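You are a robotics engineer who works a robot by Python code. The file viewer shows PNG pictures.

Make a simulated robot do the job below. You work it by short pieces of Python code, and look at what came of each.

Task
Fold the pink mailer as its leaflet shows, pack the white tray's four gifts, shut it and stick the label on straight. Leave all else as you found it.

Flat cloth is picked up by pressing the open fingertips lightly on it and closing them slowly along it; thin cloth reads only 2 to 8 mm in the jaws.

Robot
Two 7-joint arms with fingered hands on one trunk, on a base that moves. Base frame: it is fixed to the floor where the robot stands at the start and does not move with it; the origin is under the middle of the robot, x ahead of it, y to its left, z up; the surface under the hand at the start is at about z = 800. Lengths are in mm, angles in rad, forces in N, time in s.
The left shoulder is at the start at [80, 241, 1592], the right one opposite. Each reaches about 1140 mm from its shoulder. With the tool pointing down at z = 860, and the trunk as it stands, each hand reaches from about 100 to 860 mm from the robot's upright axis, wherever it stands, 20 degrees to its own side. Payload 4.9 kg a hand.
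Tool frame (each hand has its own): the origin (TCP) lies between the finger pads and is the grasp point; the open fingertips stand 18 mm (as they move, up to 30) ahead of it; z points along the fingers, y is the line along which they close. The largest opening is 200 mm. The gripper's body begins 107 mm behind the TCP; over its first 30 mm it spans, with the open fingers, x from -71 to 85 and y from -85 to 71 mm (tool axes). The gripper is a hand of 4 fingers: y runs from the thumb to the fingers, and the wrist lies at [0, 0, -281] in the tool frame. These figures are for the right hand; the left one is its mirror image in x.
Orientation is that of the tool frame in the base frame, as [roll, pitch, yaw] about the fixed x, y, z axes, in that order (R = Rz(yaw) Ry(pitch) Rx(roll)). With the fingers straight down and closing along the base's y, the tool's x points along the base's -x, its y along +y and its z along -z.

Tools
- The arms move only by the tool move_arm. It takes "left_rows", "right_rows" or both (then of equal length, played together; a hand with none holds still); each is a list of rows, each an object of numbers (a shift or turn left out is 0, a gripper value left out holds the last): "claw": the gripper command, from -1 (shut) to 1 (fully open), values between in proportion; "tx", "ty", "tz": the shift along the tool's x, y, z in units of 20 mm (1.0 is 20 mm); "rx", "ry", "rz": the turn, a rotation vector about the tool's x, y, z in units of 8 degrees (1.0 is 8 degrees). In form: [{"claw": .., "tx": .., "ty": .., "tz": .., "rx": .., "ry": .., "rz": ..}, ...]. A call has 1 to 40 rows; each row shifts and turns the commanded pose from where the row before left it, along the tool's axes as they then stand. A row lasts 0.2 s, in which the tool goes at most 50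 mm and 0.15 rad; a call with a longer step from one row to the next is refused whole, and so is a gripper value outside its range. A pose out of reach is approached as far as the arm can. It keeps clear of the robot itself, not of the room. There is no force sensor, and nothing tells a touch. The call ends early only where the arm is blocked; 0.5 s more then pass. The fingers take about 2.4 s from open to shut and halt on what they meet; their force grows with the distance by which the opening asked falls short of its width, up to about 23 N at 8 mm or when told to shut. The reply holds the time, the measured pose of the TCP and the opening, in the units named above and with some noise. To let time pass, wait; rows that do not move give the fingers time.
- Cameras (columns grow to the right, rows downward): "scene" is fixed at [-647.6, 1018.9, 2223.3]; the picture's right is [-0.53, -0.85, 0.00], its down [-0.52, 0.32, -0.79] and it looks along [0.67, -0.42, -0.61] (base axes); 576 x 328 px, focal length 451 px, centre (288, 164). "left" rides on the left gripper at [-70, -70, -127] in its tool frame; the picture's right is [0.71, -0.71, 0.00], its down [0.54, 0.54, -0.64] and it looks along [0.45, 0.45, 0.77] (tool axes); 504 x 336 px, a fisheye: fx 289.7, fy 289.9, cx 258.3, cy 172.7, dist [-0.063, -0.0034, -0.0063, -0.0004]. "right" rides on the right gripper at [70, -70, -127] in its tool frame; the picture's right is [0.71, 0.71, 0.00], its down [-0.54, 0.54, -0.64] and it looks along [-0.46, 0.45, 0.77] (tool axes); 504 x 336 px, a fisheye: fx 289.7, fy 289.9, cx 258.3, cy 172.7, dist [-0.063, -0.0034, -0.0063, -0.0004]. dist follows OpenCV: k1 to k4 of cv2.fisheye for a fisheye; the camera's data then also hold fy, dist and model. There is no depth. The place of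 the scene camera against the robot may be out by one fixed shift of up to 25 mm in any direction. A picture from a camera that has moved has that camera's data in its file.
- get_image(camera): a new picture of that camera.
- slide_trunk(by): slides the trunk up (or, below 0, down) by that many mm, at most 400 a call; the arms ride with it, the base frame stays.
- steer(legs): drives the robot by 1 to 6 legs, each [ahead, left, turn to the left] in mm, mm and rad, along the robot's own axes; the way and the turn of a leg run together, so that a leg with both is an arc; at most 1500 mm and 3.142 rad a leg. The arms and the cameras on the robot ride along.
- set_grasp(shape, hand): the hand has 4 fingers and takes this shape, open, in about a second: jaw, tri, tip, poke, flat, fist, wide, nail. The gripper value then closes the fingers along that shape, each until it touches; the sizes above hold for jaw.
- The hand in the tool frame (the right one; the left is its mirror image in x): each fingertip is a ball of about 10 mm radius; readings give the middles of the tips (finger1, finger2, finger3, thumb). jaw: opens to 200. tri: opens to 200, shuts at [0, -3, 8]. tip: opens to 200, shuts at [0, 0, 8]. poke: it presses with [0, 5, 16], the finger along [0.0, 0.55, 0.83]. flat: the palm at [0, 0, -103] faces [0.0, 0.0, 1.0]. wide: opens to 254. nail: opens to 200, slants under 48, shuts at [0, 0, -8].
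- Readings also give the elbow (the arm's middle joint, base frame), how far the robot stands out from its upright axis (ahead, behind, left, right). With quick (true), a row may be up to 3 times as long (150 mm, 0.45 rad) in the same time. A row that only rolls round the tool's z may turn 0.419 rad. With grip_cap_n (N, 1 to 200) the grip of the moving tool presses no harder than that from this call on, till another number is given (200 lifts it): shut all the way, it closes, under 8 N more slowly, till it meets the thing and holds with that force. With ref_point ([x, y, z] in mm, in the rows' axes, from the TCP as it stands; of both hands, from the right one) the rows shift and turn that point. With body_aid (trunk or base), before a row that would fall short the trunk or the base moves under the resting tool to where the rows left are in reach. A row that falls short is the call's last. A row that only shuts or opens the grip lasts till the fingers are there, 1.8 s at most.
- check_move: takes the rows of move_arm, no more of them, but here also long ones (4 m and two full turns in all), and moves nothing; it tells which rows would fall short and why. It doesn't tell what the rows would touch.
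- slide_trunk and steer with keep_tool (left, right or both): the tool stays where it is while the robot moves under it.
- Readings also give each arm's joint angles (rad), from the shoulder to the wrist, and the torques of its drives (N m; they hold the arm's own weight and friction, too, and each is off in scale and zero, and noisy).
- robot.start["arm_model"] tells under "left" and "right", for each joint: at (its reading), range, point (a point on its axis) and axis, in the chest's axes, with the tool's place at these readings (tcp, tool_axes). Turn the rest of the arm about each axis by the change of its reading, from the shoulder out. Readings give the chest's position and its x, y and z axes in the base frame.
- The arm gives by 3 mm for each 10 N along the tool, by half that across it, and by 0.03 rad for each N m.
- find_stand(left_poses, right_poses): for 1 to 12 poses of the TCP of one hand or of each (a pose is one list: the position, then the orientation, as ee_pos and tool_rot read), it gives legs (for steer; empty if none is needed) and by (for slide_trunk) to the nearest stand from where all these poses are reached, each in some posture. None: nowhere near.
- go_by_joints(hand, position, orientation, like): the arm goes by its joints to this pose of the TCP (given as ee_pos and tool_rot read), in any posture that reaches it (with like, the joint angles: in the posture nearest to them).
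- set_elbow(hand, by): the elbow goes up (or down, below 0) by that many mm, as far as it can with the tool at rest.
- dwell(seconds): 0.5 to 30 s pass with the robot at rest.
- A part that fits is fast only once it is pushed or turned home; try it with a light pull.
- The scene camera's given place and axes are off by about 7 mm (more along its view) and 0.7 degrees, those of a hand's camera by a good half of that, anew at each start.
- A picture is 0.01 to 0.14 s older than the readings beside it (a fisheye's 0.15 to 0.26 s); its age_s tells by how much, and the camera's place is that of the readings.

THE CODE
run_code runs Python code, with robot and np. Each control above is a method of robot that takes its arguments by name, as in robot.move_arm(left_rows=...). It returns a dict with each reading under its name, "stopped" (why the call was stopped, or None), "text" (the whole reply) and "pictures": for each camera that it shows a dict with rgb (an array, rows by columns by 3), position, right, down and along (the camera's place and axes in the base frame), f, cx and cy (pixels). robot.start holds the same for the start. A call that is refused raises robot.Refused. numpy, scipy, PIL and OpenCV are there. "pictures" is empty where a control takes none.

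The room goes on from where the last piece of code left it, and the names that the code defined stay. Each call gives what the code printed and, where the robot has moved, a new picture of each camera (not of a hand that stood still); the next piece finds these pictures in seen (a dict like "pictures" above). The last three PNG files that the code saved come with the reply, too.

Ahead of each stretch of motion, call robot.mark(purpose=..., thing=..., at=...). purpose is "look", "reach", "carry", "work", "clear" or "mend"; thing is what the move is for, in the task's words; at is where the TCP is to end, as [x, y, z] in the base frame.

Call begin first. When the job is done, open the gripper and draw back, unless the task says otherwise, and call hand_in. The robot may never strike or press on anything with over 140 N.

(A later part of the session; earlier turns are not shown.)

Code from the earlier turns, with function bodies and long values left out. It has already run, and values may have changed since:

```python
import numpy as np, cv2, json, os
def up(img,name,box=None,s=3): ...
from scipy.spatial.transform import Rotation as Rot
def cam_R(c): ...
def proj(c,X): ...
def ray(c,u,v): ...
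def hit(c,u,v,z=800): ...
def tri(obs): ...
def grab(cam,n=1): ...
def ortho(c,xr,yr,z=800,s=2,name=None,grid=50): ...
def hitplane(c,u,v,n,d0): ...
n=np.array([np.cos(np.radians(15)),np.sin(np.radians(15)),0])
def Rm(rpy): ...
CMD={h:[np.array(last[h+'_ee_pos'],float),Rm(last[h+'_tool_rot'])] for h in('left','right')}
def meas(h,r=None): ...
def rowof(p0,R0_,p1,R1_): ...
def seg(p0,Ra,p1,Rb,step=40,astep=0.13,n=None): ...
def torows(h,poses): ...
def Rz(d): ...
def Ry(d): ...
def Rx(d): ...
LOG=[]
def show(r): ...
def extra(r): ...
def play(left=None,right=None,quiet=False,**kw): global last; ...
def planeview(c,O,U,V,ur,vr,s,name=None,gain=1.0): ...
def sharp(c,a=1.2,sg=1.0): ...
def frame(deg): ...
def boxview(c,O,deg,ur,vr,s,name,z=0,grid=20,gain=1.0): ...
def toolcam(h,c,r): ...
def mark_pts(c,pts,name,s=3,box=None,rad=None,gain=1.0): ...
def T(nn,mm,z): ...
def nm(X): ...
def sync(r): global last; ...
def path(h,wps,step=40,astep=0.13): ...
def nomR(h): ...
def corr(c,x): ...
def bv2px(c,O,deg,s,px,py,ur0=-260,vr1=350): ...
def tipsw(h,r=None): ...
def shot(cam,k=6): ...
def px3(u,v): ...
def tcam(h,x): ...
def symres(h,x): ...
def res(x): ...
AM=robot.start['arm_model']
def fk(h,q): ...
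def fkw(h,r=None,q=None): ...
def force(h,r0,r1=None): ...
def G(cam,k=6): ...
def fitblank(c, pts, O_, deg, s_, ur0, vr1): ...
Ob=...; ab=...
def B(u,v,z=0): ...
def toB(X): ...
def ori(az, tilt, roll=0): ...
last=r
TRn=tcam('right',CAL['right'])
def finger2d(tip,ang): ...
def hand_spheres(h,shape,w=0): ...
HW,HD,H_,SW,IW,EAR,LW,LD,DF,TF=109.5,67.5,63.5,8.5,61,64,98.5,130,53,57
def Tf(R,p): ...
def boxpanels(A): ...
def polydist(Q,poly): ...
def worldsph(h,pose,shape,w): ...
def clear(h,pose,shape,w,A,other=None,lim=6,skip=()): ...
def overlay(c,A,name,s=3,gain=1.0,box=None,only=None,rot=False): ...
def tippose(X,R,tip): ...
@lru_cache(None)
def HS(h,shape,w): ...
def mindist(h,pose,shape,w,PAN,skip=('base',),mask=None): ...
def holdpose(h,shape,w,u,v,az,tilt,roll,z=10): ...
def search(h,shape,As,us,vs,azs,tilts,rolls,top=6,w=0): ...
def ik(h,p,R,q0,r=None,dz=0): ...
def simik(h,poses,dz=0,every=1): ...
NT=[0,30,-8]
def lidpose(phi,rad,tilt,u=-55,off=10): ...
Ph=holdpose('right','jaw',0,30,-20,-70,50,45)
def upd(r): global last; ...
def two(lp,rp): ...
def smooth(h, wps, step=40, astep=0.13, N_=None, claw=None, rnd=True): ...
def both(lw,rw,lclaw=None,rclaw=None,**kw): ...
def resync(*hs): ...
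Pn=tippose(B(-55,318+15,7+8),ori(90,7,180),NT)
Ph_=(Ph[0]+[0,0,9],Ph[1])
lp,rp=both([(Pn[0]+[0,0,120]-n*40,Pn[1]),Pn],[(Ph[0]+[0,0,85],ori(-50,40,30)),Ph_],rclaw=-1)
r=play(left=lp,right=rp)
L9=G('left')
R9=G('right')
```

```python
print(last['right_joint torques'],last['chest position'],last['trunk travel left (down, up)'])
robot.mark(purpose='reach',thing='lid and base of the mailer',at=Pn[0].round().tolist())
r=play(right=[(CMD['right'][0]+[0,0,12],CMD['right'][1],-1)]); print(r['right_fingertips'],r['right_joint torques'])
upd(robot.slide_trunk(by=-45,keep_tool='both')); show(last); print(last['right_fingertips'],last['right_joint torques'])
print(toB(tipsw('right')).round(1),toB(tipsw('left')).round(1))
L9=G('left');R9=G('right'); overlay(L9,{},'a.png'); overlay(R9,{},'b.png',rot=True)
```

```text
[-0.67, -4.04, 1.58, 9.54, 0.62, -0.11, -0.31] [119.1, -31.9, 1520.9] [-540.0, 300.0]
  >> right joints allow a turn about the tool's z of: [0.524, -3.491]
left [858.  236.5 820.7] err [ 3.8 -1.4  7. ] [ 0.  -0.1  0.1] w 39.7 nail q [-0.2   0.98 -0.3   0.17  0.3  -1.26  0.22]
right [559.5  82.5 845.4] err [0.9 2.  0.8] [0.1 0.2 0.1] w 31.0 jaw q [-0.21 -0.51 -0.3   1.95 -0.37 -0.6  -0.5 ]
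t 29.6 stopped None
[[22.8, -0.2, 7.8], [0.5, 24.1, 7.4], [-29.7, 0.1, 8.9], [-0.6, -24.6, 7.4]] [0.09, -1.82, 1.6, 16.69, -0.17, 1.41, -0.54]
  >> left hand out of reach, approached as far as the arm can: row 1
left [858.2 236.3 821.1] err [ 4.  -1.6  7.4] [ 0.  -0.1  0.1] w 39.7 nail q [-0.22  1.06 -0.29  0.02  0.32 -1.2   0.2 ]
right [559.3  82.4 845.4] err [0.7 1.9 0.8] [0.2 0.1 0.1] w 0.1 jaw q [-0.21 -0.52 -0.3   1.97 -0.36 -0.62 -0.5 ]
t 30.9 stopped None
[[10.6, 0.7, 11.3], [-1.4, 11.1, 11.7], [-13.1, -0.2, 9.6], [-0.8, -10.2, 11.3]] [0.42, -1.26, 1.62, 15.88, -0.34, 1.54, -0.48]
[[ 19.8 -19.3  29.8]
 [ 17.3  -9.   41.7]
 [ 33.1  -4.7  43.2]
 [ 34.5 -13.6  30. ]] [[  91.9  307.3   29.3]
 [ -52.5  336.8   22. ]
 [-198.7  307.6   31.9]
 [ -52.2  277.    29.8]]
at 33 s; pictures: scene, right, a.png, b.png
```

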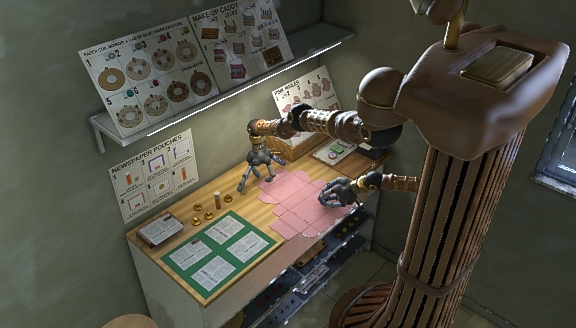

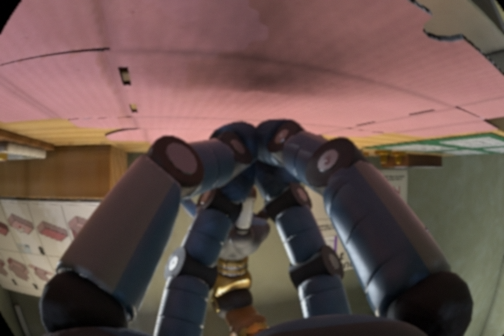

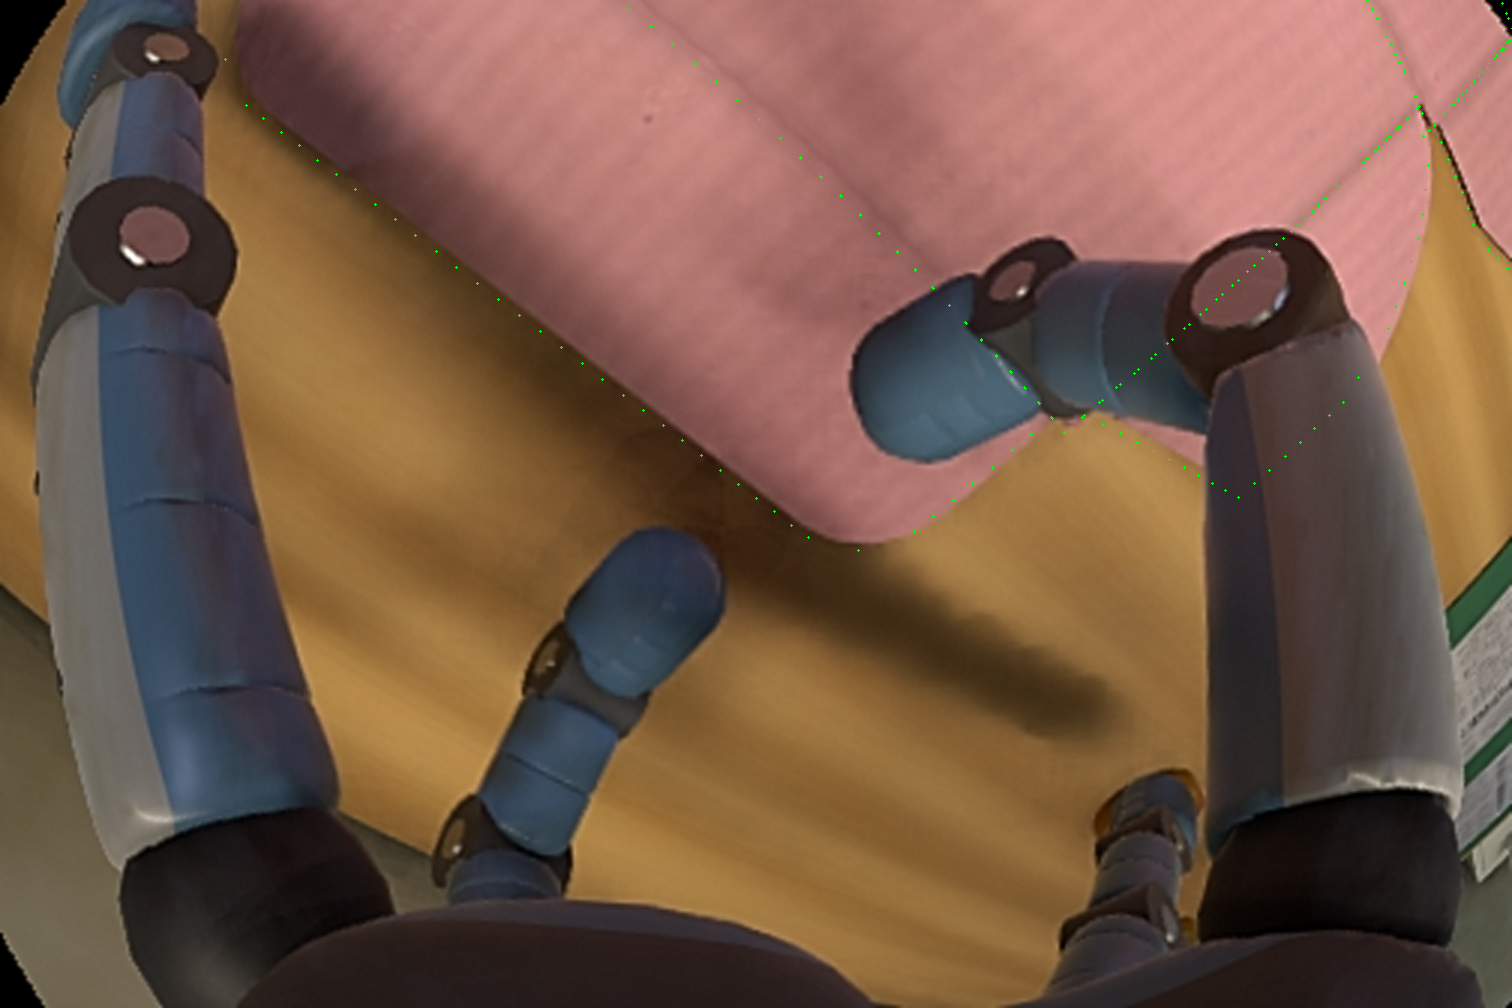

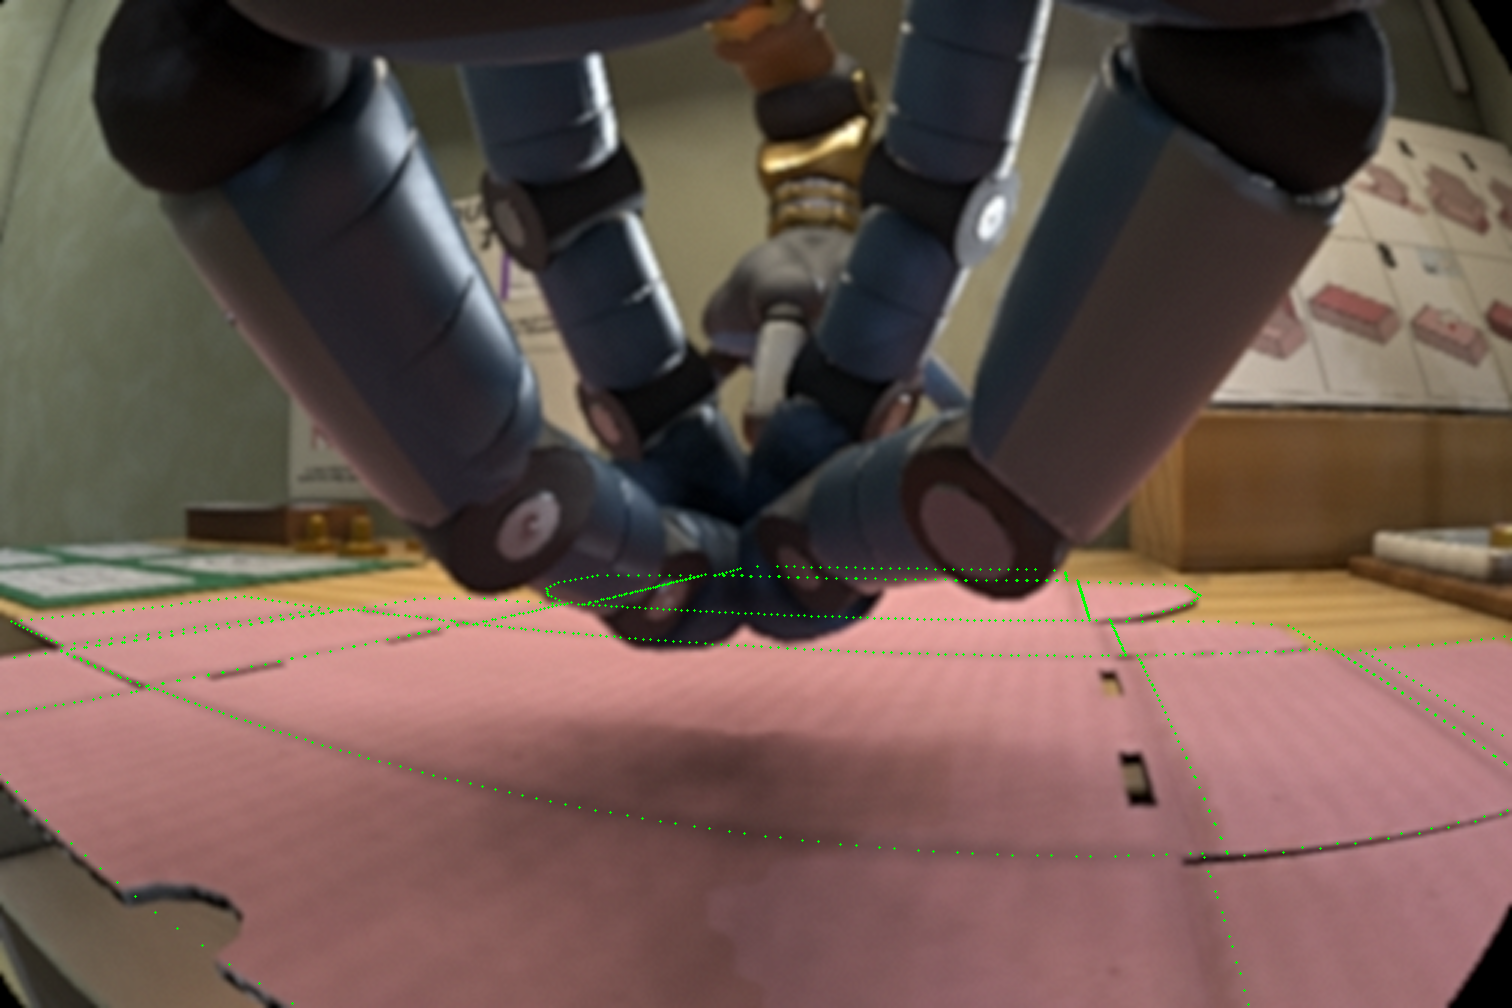

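```python
print(last['chest position'],last['trunk travel left (down, up)'],last['left_joint angles'],nm(last['left_elbow']))
p,R,pts,axs=fkw('left'); print([nm(x) for x in pts],np.linalg.norm(pts[5]-pts[1]))
q=np.array(last['left_joint angles'])
for q4 in(0,0.1,0.2,0.3,0.4,0.6,0.8): q[3]=q4; pts=fk('left',q)[2]; print(q4,np.linalg.norm(pts[5]-pts[1]).round(1))
for k_,(u,v),nn,d in [('f1dip',(668,598),[0,1,0],-12),('f1pip',(528,522),[0,1,0],-12),('tdip',(790,560),[1,0,0],12),('tpip',(955,525),[1,0,0],12),('f2dip',(605,425),[1,0,0],12),('f2pip',(515,225),[1,0,0],12),('f3dip',(897,420),[0,1,0],-12),('f3pip',(990,215),[0,1,0],-12)]: print(k_,hitplane(TRn,*px3(1511-u,1007-v),nn,d).round(1))
print(finger2d((10,8),10))
```

```text
[120.6, -30.7, 1516.1] [-532.0, 308.0] [-0.225, 1.061, -0.293, 0.019, 0.318, -1.197, 0.197] [ 577.4   75.8 1331.3]
[array([ 183.5,  178.6, 1626.8]), array([ 183.6,  178.6, 1516.5]), array([ 297.7,  151.9, 1451.1]), array([ 579.7,   73.3, 1333. ]), array([ 677.7,   61.9, 1235.7]), array([ 918.2,    3.7, 1103.4]), array([ 909.9,    3.9, 1033.9])] 860.7991218764143
0 860.1
0.1 863.1
0.2 864.1
0.3 862.8
0.4 859.4
0.6 846.2
0.8 824.5
f1dip [ 28.6 -12.  -16. ]
f1pip [ 46.6 -12.  -51.1]
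tdip [ 12.  -21.4 -18.7]
tpip [ 12.  -45.5 -49.4]
f2dip [ 12.   23.6 -15.3]
f2pip [ 12.   42.1 -50.4]
f3dip [-27.4 -12.  -13.7]
f3pip [-47.6 -12.  -50. ]
[array([  55., -122.]), array([ 42.025264  , -49.14633691]), array([ 14.6885008 , -18.58980933]), array([10.,  8.])]
at 33 s; pictures: none, as the robot has not moved
```

```python
resync('left')
robot.mark(purpose='mend',thing='reach of the left arm to the lid',at=Pn[0].round().tolist())
r=play(left=path('left',[(CMD['left'][0]+[0,0,72],CMD['left'][1])],38))
upd(robot.slide_trunk(by=-70,keep_tool='right')); resync('left','right'); show(last); print(last['chest position'])
print(toB(tipsw('right')).round(1),toB(tipsw('left')).round(1)); rfree=last
```

```text
>> left hand out of reach, approached as far as the arm can: row 1 (row 1: joint 4 at its end (1 is at the shoulder); short by 33.0 mm and 0.0 rad)
  >> left joints allow a turn about the tool's z of: [3.142, -2.793]
left [859.2 237.  825.6] err [  1.    0.7 -67.5] [0. 0. 0.] w 39.7 nail q [-0.23  1.08 -0.29  0.    0.32 -1.19  0.19]
right [559.4  82.3 845.3] err [0.8 1.8 0.7] [0.2 0.1 0.1] w 0.1 jaw q [-0.21 -0.52 -0.3   1.97 -0.36 -0.62 -0.5 ]
t 34.6 stopped None
  >> stopped: the arm was blocked; the commanded pose is now the measured one
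  >> the left hand was carried 36.0 mm aside
STOPPED the arm was blocked; the commanded pose is now the measured one
left [895.5 230.8 803.8] err [0. 0. 0.] [0. 0. 0.] w 43.5 nail q [-0.23  1.13 -0.29 -0.    0.32 -1.19  0.19]
right [558.7  81.2 845.5] err [0. 0. 0.] [0. 0. 0.] w 0.1 jaw q [-0.24 -0.53 -0.31  2.13 -0.34 -0.77 -0.54]
t 36.8 stopped the arm was blocked; the commanded pose is now the measured one
[115.6, -32.0, 1449.7]
[[ 21.4 -20.8  31.5]
 [ 19.8 -11.3  41.5]
 [ 33.6  -6.8  42.9]
 [ 34.8 -16.7  32.3]] [[ 106.1  339.8   14.7]
 [ -35.7  375.9    4.3]
 [-184.6  343.3   11.2]
 [ -39.2  310.2    9.1]]
at 37 s; pictures: scene, left
```

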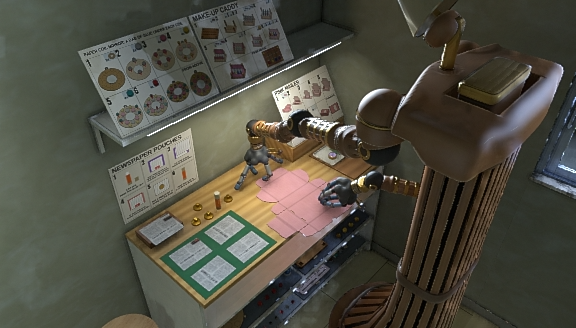

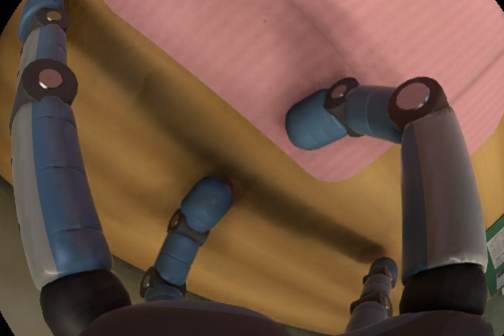

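```python
print(LOG[-2]['left_joint torques'],last['left_joint torques'],force('left',LOG[-2]),last['left_fingertips'])
_play=play
def play(*a,**k):
    r=_play(*a,**k)
    if 'out of reach' in r['text']:
        resync('left','right'); raise RuntimeError('short')
    return r
robot.mark(purpose='mend',thing='left hand off the bench',at=(meas('left')[0]+[0,0,70]).round().tolist())
upd(robot.slide_trunk(by=75,keep_tool='right')); resync('left','right'); show(last); print(last['chest position'],last['left_joint torques'])
print(toB(tipsw('right')).round(1),toB(tipsw('left')).round(1))
L9=G('left');R9=G('right'); overlay(L9,{},'a.png'); overlay(R9,{},'b.png',rot=True)
```

```text
[0.47, 37.96, 0.3, -2.73, 0.26, -0.26, 0.09] [1.2, 24.5, -0.31, -36.11, 0.11, 1.18, 0.02] [35.3 -3.9 -2.3] [[-144.9, -0.5, -11.6], [-2.7, 34.8, -5.8], [145.8, 0.3, -12.8], [0.2, -31.1, -6.2]]
  >> the left hand was carried 10.0 mm aside
left [884.8 233.8 866.1] err [0. 0. 0.] [0. 0. 0.] w 46.5 nail q [-0.22  1.1  -0.28  0.02  0.31 -1.21  0.19]
right [559.3  81.5 846. ] err [0. 0. 0.] [0. 0. 0.] w 0.1 jaw q [-0.21 -0.51 -0.3   1.94 -0.37 -0.59 -0.49]
t 38.9 stopped None
[120.9, -31.7, 1525.4] [-0.67, 38.72, 0.72, 10.87, 0.2, -0.22, 0.07]
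[[ 21.3 -20.2  32. ]
 [ 19.6 -10.6  42. ]
 [ 33.4  -6.2  43.4]
 [ 34.7 -16.1  32.8]] [[ 100.7  331.1   76.4]
 [ -43.4  362.5   68.5]
 [-189.9  333.1   74.1]
 [ -44.4  301.9   74.3]]
at 41 s; pictures: scene, left, a.png, b.png
```

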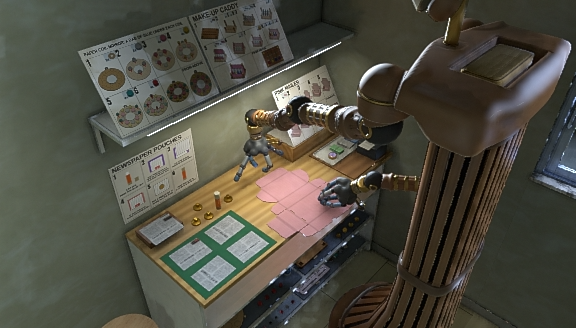

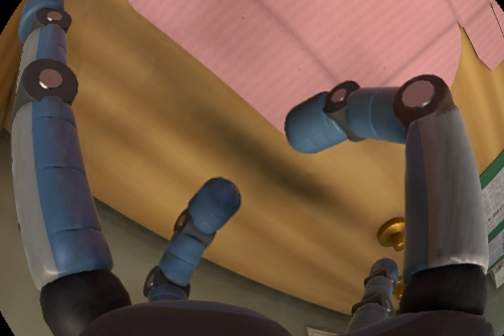

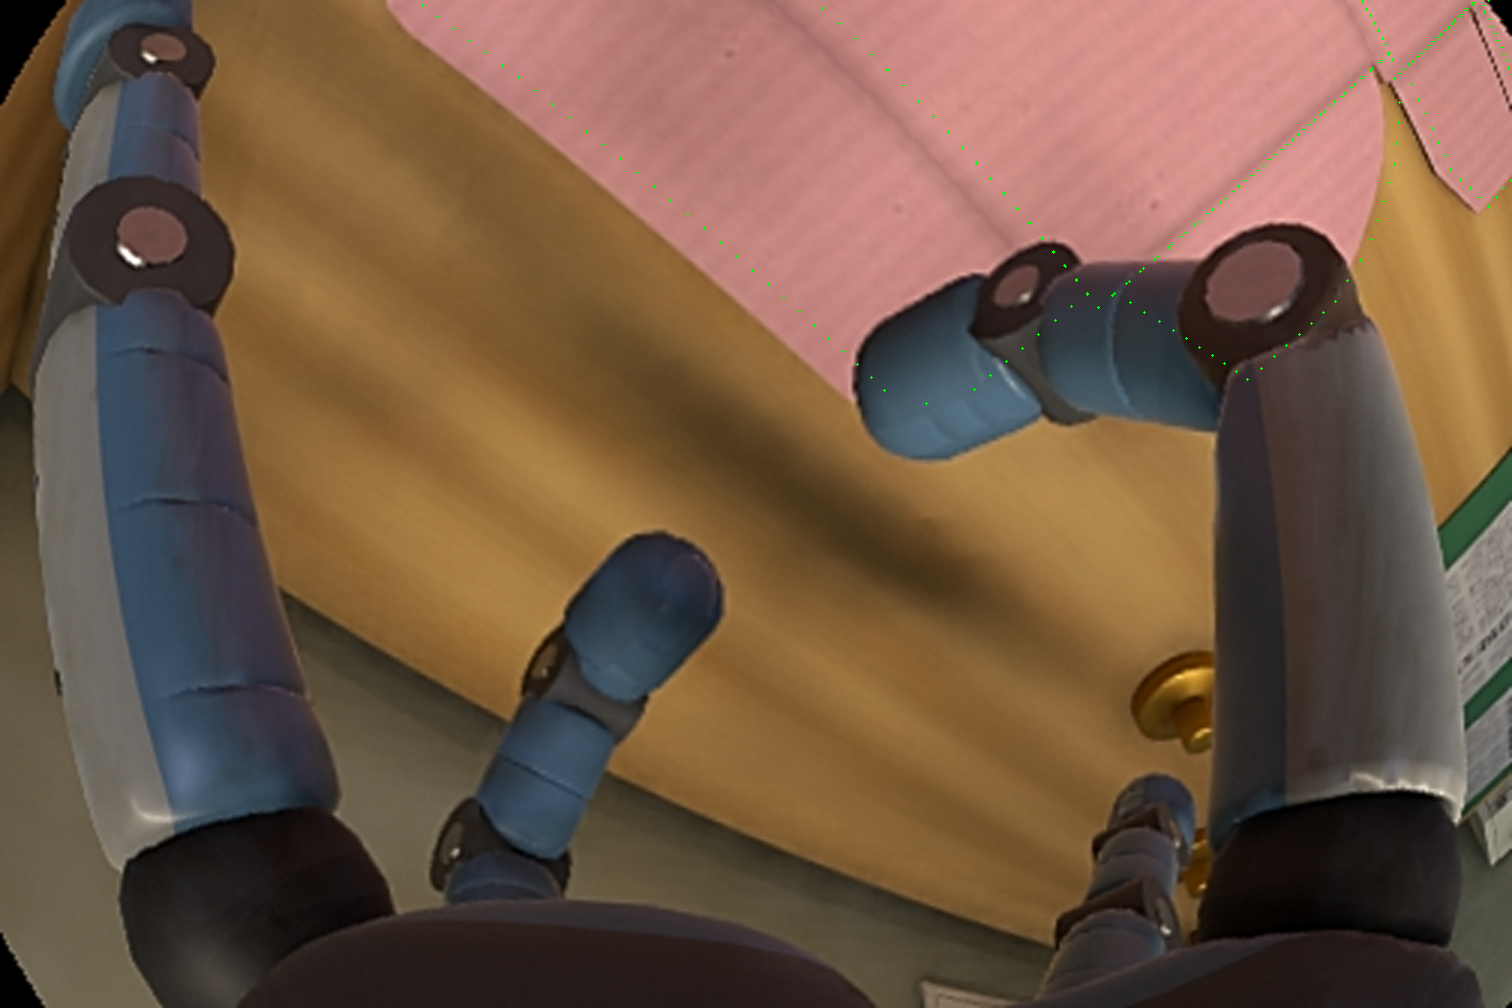

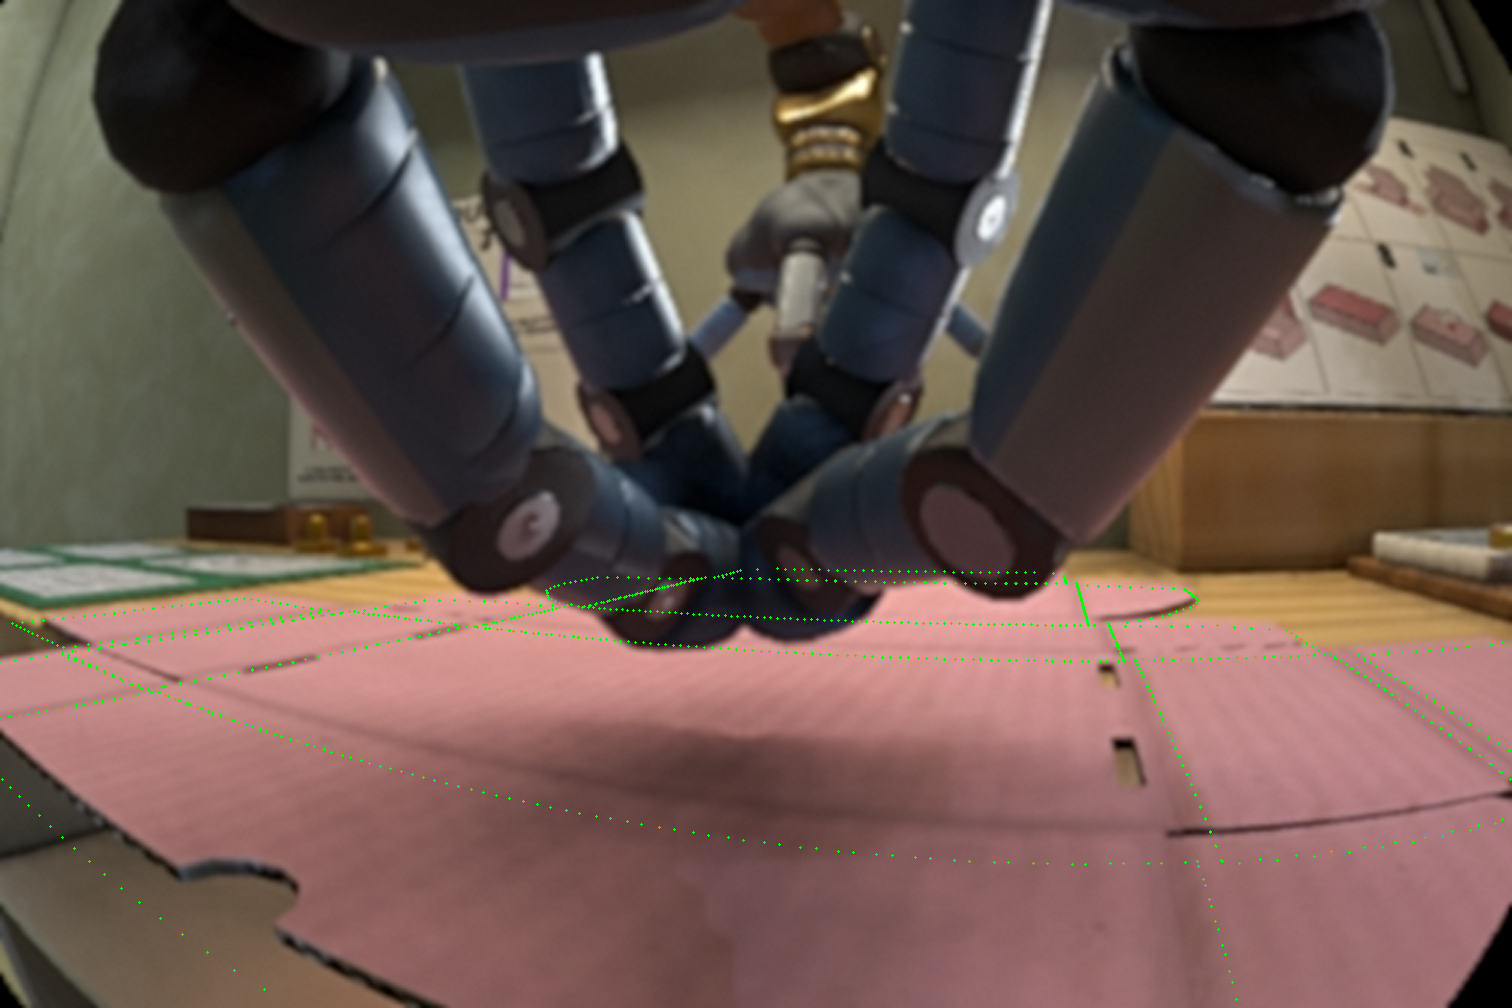

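```python
Pv=tippose(B(-55,338,140),ori(90,7,180),NT)
q,e,ea,pts=ik('left',Pv[0],Pv[1],[-0.15,0.8,-0.3,0.8,0.3,-1.7,0.25]); print(q,e,ea,nm(pts[3]),nm(pts[5]))
robot.mark(purpose='mend',thing='left elbow, bent again',at=Pv[0].round().tolist())
upd(robot.go_by_joints(hand='left',position=Pv[0].tolist(),orientation=Rot.from_matrix(Pv[1]).as_euler('xyz').tolist(),like=q.tolist()))
CMD['left']=list(Pv); show(last)
assert last['left_joint angles'][3]>0.5 and last['left_ee_pos'][2]>930
robot.mark(purpose='reach',thing='lid of the mailer',at=(Pv[0]-[0,0,90]).round().tolist())
upd(robot.slide_trunk(by=-90,keep_tool='right')); resync('left','right'); show(last); print(last['chest position'],last['left_fingertips'])
print(toB(tipsw('right')).round(1),toB(tipsw('left')).round(1))
L9=G('left');R9=G('right'); boxview(sharp(L9),Ob,ab,(-200,120),(100,380),4,'a.png'); boxview(sharp(R9),Ob,ab,(-140,200),(-140,100),4,'b.png')
```

```text
[-0.09310969  0.78939101 -0.30368193  0.85242929  0.25126748 -1.7343047
  0.29998467] 0.0002562380918230792 3.7609192372844866e-05 [ 526.2  131.3 1239.1] [ 921.4    6.6 1218. ]
left [859.5 239.2 939. ] err [0.5 0.2 0.3] [-0.1 -0.1 -0.1] w 46.5 nail q [-0.09  0.78 -0.3   0.86  0.25 -1.74  0.3 ]
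right [559.1  81.7 846. ] err [-0.2  0.2  0. ] [ 0. -0.  0.] w 0.1 jaw q [-0.21 -0.51 -0.3   1.94 -0.37 -0.59 -0.49]
t 44.3 stopped None
left [858.3 238.7 848. ] err [0. 0. 0.] [0. 0. 0.] w 46.5 nail q [-0.1   0.78 -0.29  0.86  0.24 -1.74  0.29]
right [558.8  83.7 845.4] err [0. 0. 0.] [0. 0. 0.] w 0.1 jaw q [-0.24 -0.53 -0.31  2.17 -0.34 -0.8  -0.55]
t 46.5 stopped None
[120.5, -30.2, 1436.7] [[-144.9, -0.5, -11.6], [-0.5, 30.8, -8.1], [145.8, 0.3, -12.8], [0.1, -30.1, -8.6]]
[[ 19.  -20.1  31.4]
 [ 17.4 -10.6  41.4]
 [ 31.2  -6.2  42.8]
 [ 32.4 -16.   32.2]] [[  90.   307.1   56.9]
 [ -54.3  338.    49.3]
 [-200.7  308.6   57.4]
 [ -55.   277.6   57.2]]
at 49 s; pictures: scene, left, a.png, b.png
```

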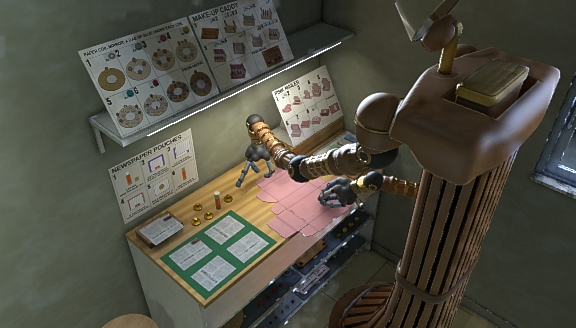

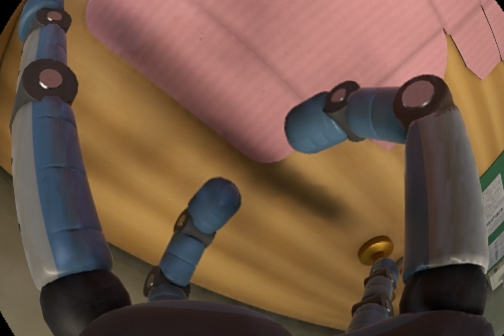

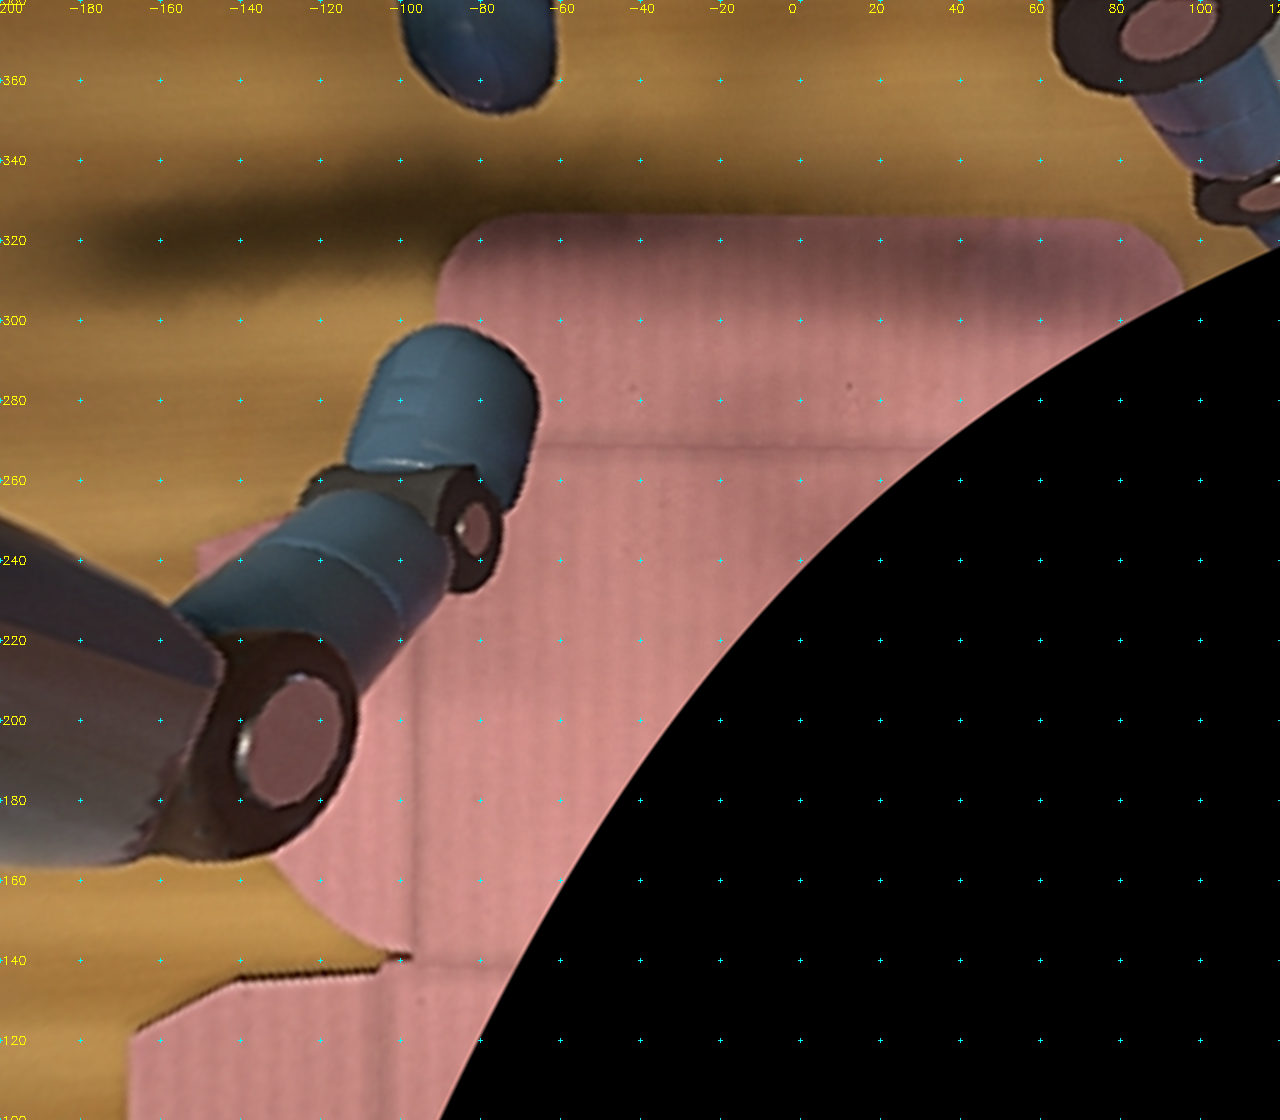

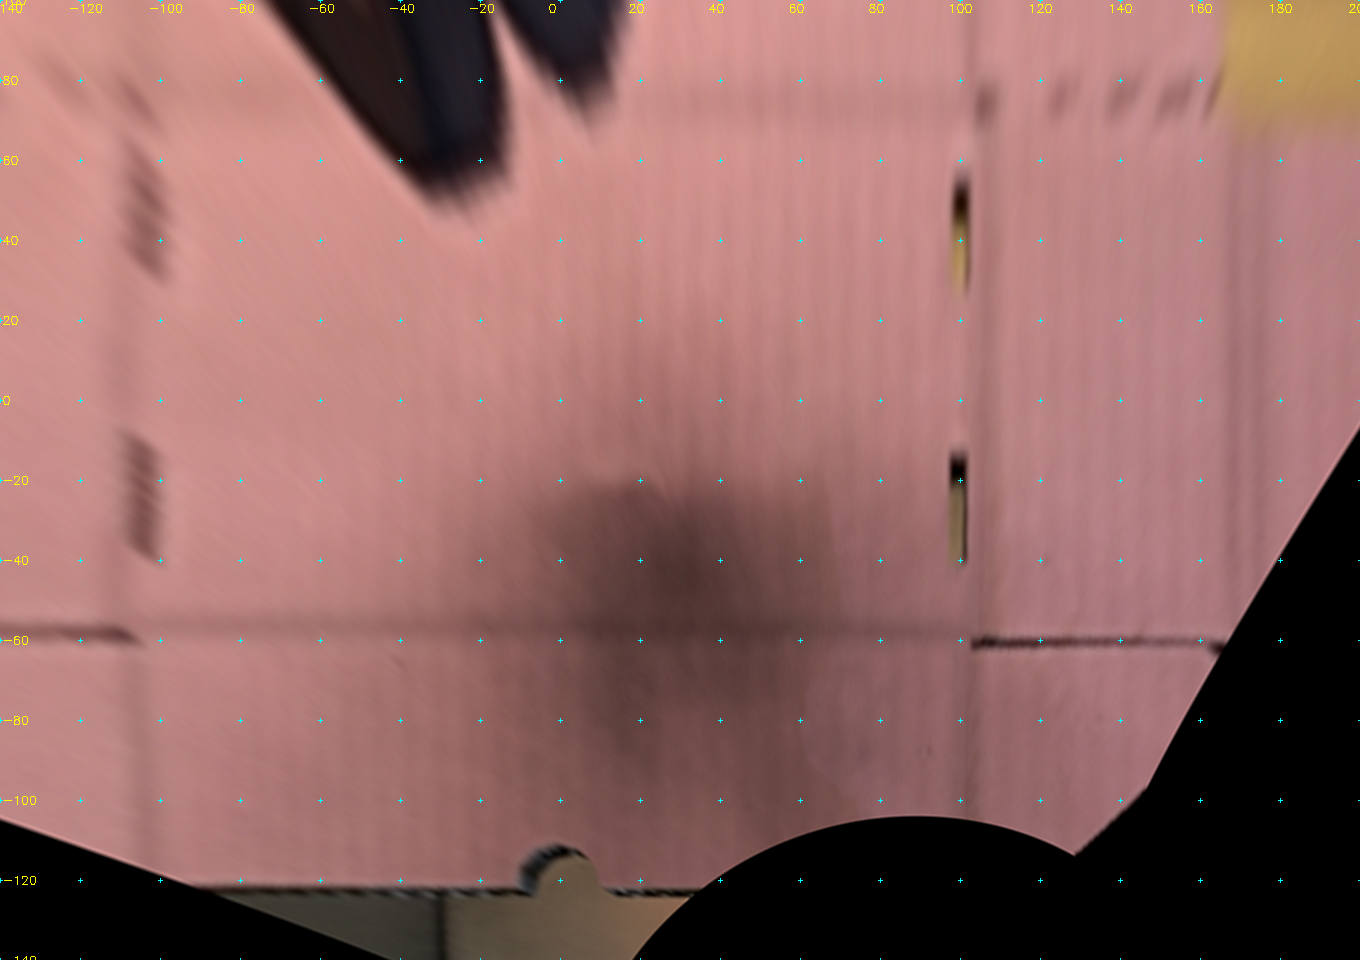

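```python
Ob=B(0,8.5); ab-=0.4
_hs=hand_spheres
def hand_spheres(h,shape,w=0):
    s=1 if h=='right' else -1; r=10+w/2; aj=float(np.interp(w,[0,80,200],[32,35,0]))
    if shape=='jaw': F=[((r,8+(3 if w==0 else 0)),aj)]*4
    elif shape=='poke': F=[((32,-37),100)]*3+[((0,8),33)]
    elif shape=='nail': F=[((145,-12),-35),((r,-8),70)]*2 if w<=48 else [((145,-12),-35),((r,8),aj)]*2
    elif shape=='tip': F=[((145,-12),-35),((r,8),aj)]*2
    dirs=[np.array(d,float) for d in([s,0,0],[0,1,0],[-s,0,0],[0,-1,0])]; P=[];names=[]
    for i,((tip,ang),d) in enumerate(zip(F,dirs)):
        J=finger2d(tip,ang); nmf=['f1','f2','f3','th'][i]
        for a,b,k,ra,rb,lab in[(J[0],J[1],7,13,13,'p'),(J[1],J[2],4,13,12,'m'),(J[2],J[3],4,12,10,'d')]:
            for t in np.linspace(0,1,k+1)[1:]:
                q=a+(b-a)*t; P.append(np.r_[d*q[0]+[0,0,q[1]],ra+(rb-ra)*t]); names.append(nmf+('tip' if lab=='d' and t==1 else lab))
    for a in np.arange(12)*np.pi/6:
        for z in(-128,-150): P.append([46*np.cos(a),46*np.sin(a),z,25]); names.append('palm')
    P.append([0,0,-140,37]);names.append('palm')
    for z,rr in[(-185,45),(-215,42),(-245,42),(-281,55)]: P.append([0,0,z,rr]);names.append('wrist')
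    P.append([s*74,-74,-136,20]);names.append('cam');P.append([s*52,-52,-170,16]);names.append('cam')
    return np.array(P,float),names
HS.cache_clear()
rfree=last
Pn=tippose(B(-50,318.5+14,7),ori(90,7,180),NT)
pr=CMD['right'][0]+frame(ab)[1]*6+[0,0,-23]
lp=path('left',[(Pn[0]+[0,0,10],Pn[1])],20)+seg(Pn[0]+[0,0,10],Pn[1],*Pn,5); rp=seg(*CMD['right'],pr,CMD['right'][1],n=len(lp))
simik('left',lp,every=10)
robot.mark(purpose='reach',thing='lid and base of the mailer',at=Pn[0].round().tolist())
r=play(left=lp,right=rp); print(force('left',rfree),force('right',rfree),r['left_fingertips'])
print(toB(tipsw('right')).round(1),toB(tipsw('left')).round(1))
L9=G('left');R9=G('right'); overlay(L9,{},'a.png'); overlay(R9,{},'b.png',rot=True)
```

```text
0 [-0.11  0.8  -0.29  0.79  0.24 -1.69  0.29] 0.0 0.0 elbow [ 529.  126. 1155.] wrist [ 924.    4. 1115.]
3 [-0.13  0.83 -0.28  0.67  0.24 -1.6   0.28] 0.0 0.0 elbow [ 536.  119. 1165.] wrist [ 926.    0. 1089.]
  >> left joints allow a turn about the tool's z of: [3.491, -2.793]
  >> right joints allow a turn about the tool's z of: [0.524, -3.491]
left [864.  233.3 806.5] err [0.1 0.4 0.8] [0.2 0.3 0.3] w 46.5 nail q [-0.14  0.83 -0.28  0.66  0.24 -1.6   0.28]
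right [565.3  85.1 824.1] err [0.7 0.1 1.7] [ 0.1 -0.2  0.1] w 0.1 jaw q [-0.23 -0.52 -0.3   2.11 -0.33 -0.75 -0.54]
t 50.1 stopped None
[ 1.3 -1.8 -2. ] [-0.1 -0.5  5.3] [[-144.9, -0.5, -11.6], [-0.5, 30.8, -8.1], [146.2, -0.4, -13.6], [0.1, -30.1, -8.6]]
[[ 19.5 -21.   11. ]
 [ 17.3 -12.7  20.5]
 [ 31.3  -7.8  21.6]
 [ 32.6 -17.6  10.9]] [[  94.6  303.6   14.3]
 [ -50.   333.5    7.6]
 [-196.5  302.5   17.8]
 [ -50.3  273.2   15.8]]
at 50 s; pictures: scene, right, left, a.png, b.png
```

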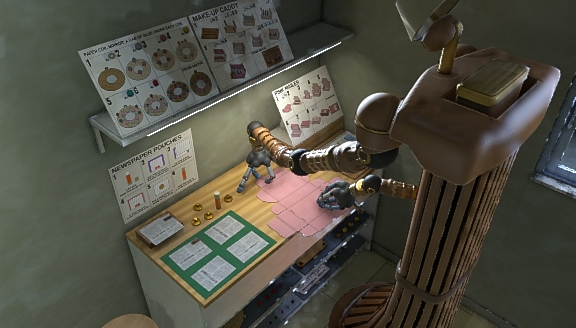

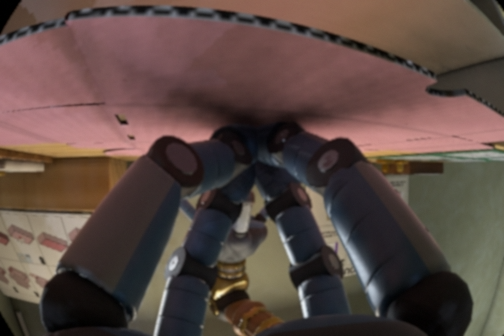

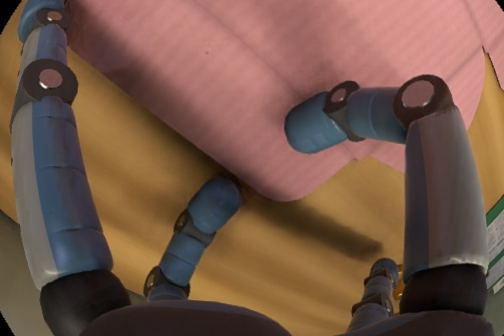

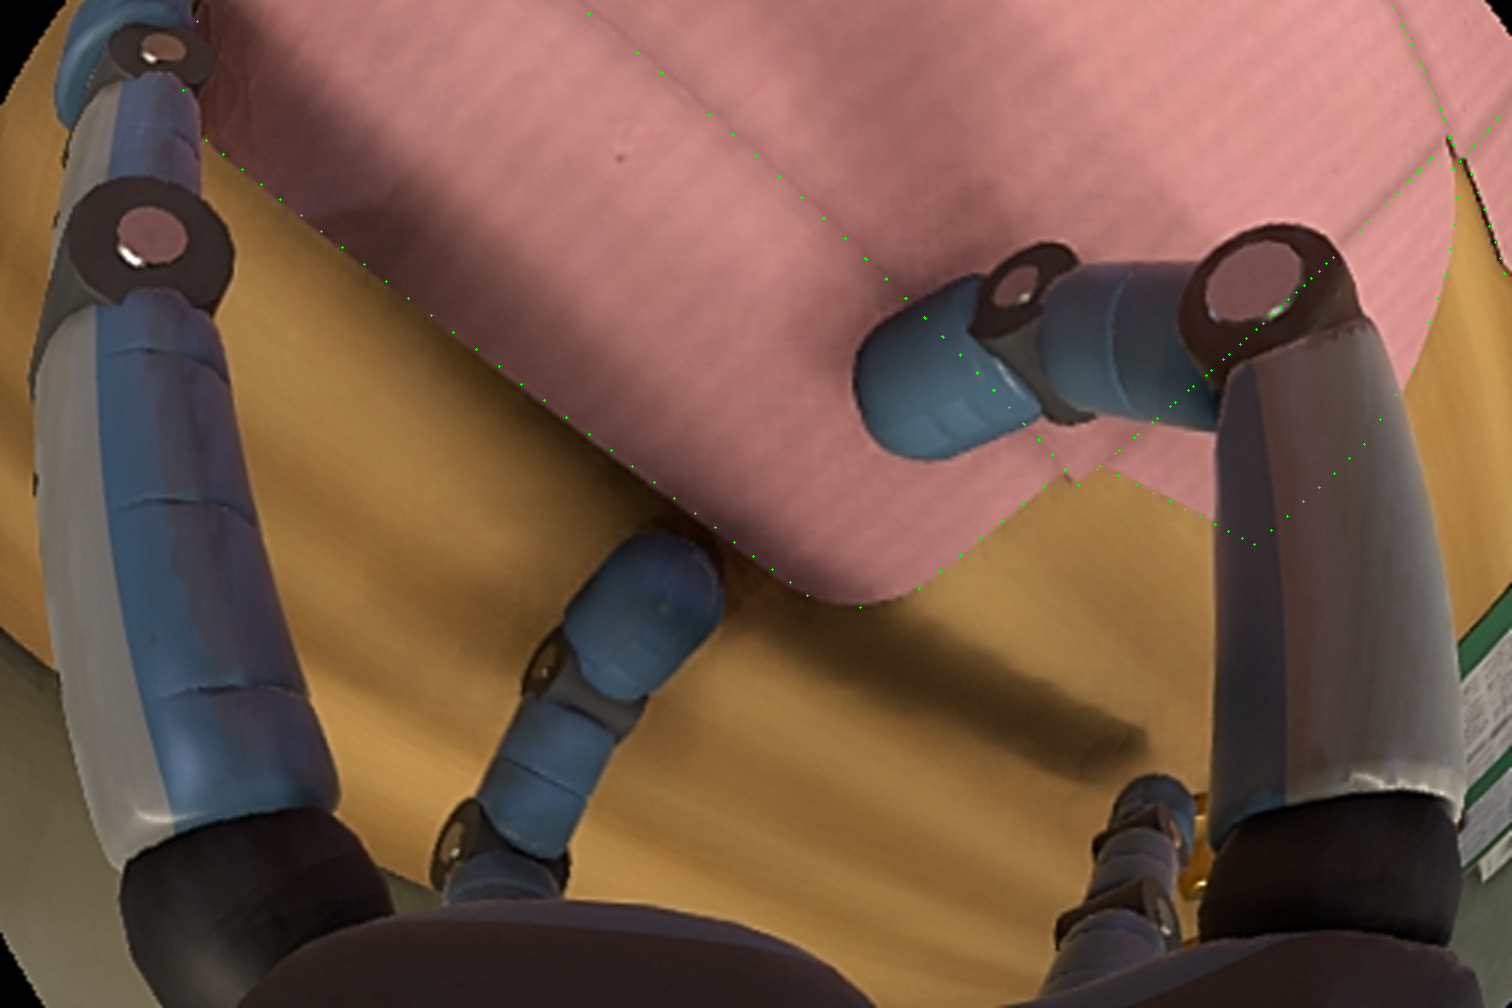

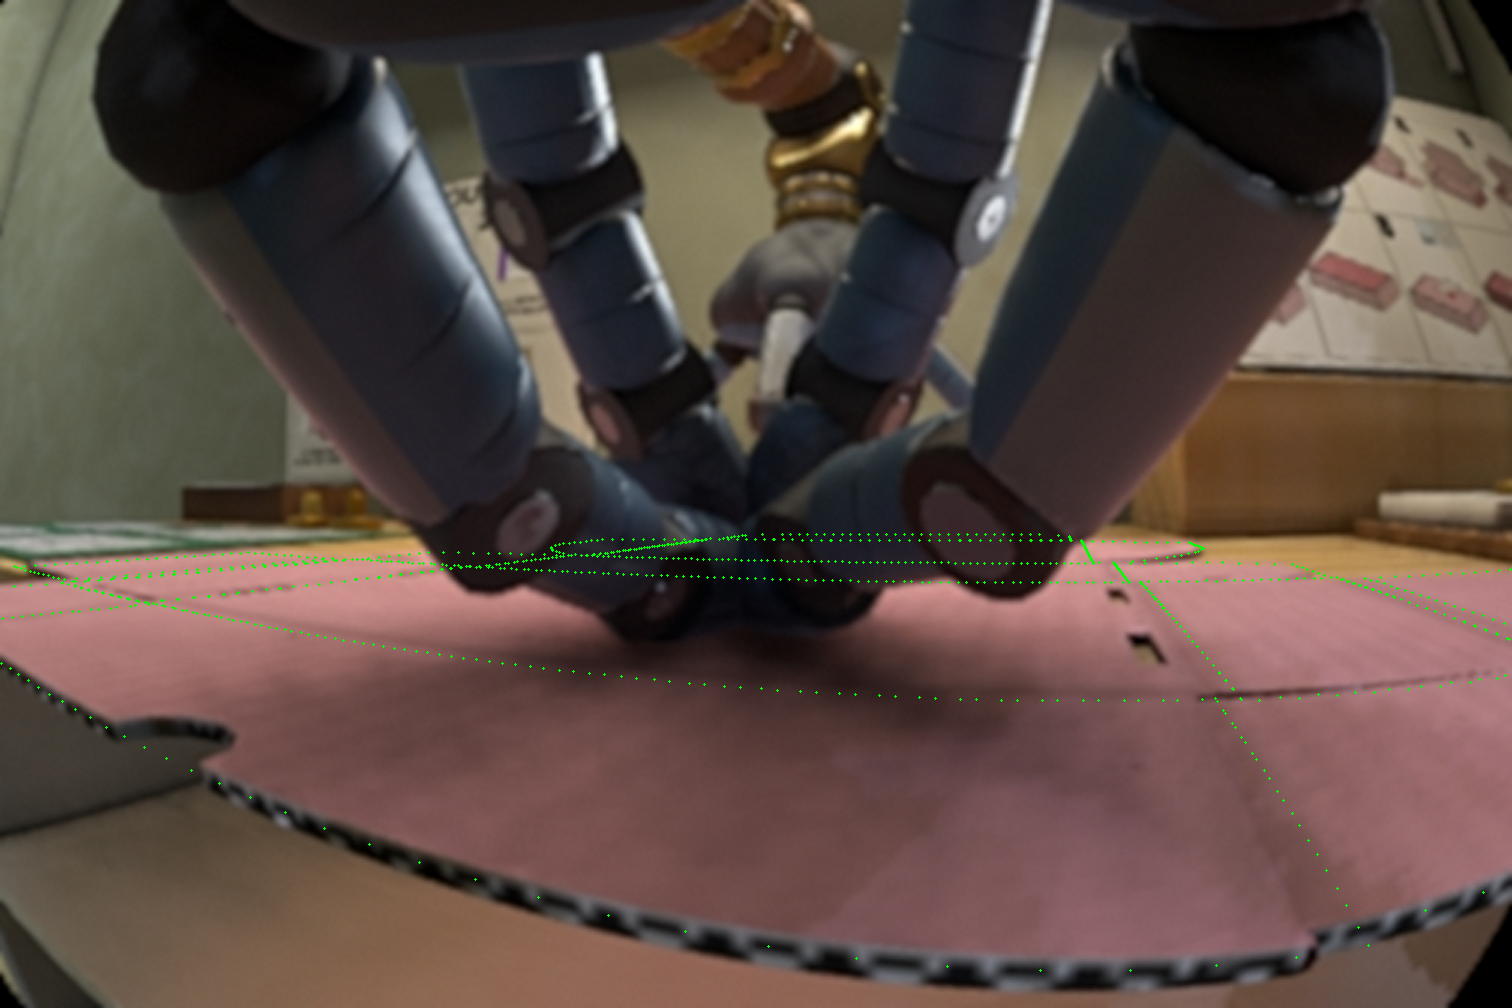

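```python
r1=last; Uf,Vf=frame(ab); p,R=CMD['left']
lp=[(p+[0,0,-3],R),(p+[0,0,-3]-Vf*3,R),(p+[0,0,-3]-Vf*7,R),(p+[0,0,-3]-Vf*11,R),(p+[0,0,-3]-Vf*15,R)]
robot.mark(purpose='work',thing='lid and back wall of the mailer',at=lp[-1][0].round().tolist())
r=play(left=lp); print(force('left',r1),force('right',rfree),r['left_fingertips'],r['left_joint torques'],r1['left_joint torques'])
print(toB(tipsw('right')).round(1),toB(tipsw('left')).round(1))
L9=G('left');R9=G('right'); overlay(L9,{},'a.png',gain=1.3); overlay(R9,{},'b.png',rot=True)
```

```text
>> left joints allow a turn about the tool's z of: [3.491, -2.967]
left [851.5 230.4 806.9] err [2.2 0.9 4.2] [ 0.4 -0.4  0.4] w 45.1 nail q [-0.12  0.77 -0.29  0.79  0.23 -1.64  0.3 ]
right [564.8  84.9 824.1] err [ 0.2 -0.1  1.7] [ 0.2 -0.1  0.1] w 0.1 jaw q [-0.24 -0.52 -0.3   2.11 -0.33 -0.75 -0.54]
t 51.6 stopped None
[7.6 3.2 5.8] [-0.3 -0.1  4.7] [[-144.9, -0.5, -11.6], [0.1, 34.8, -5.5], [146.2, -0.4, -13.6], [0.1, -30.1, -8.6]] [-1.07, 26.87, 1.61, 8.98, 0.99, -2.36, 0.13] [1.11, 36.51, 2.4, 12.3, 0.28, -0.46, 0.09]
[[ 19.6 -21.5  11. ]
 [ 17.4 -13.2  20.5]
 [ 31.4  -8.3  21.5]
 [ 32.7 -18.2  10.9]] [[  94.6  290.9   14.8]
 [ -50.7  324.3    5.4]
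 [-196.5  289.2   18.2]
 [ -50.2  260.2   15.9]]
at 52 s; pictures: scene, left, a.png, b.png
```

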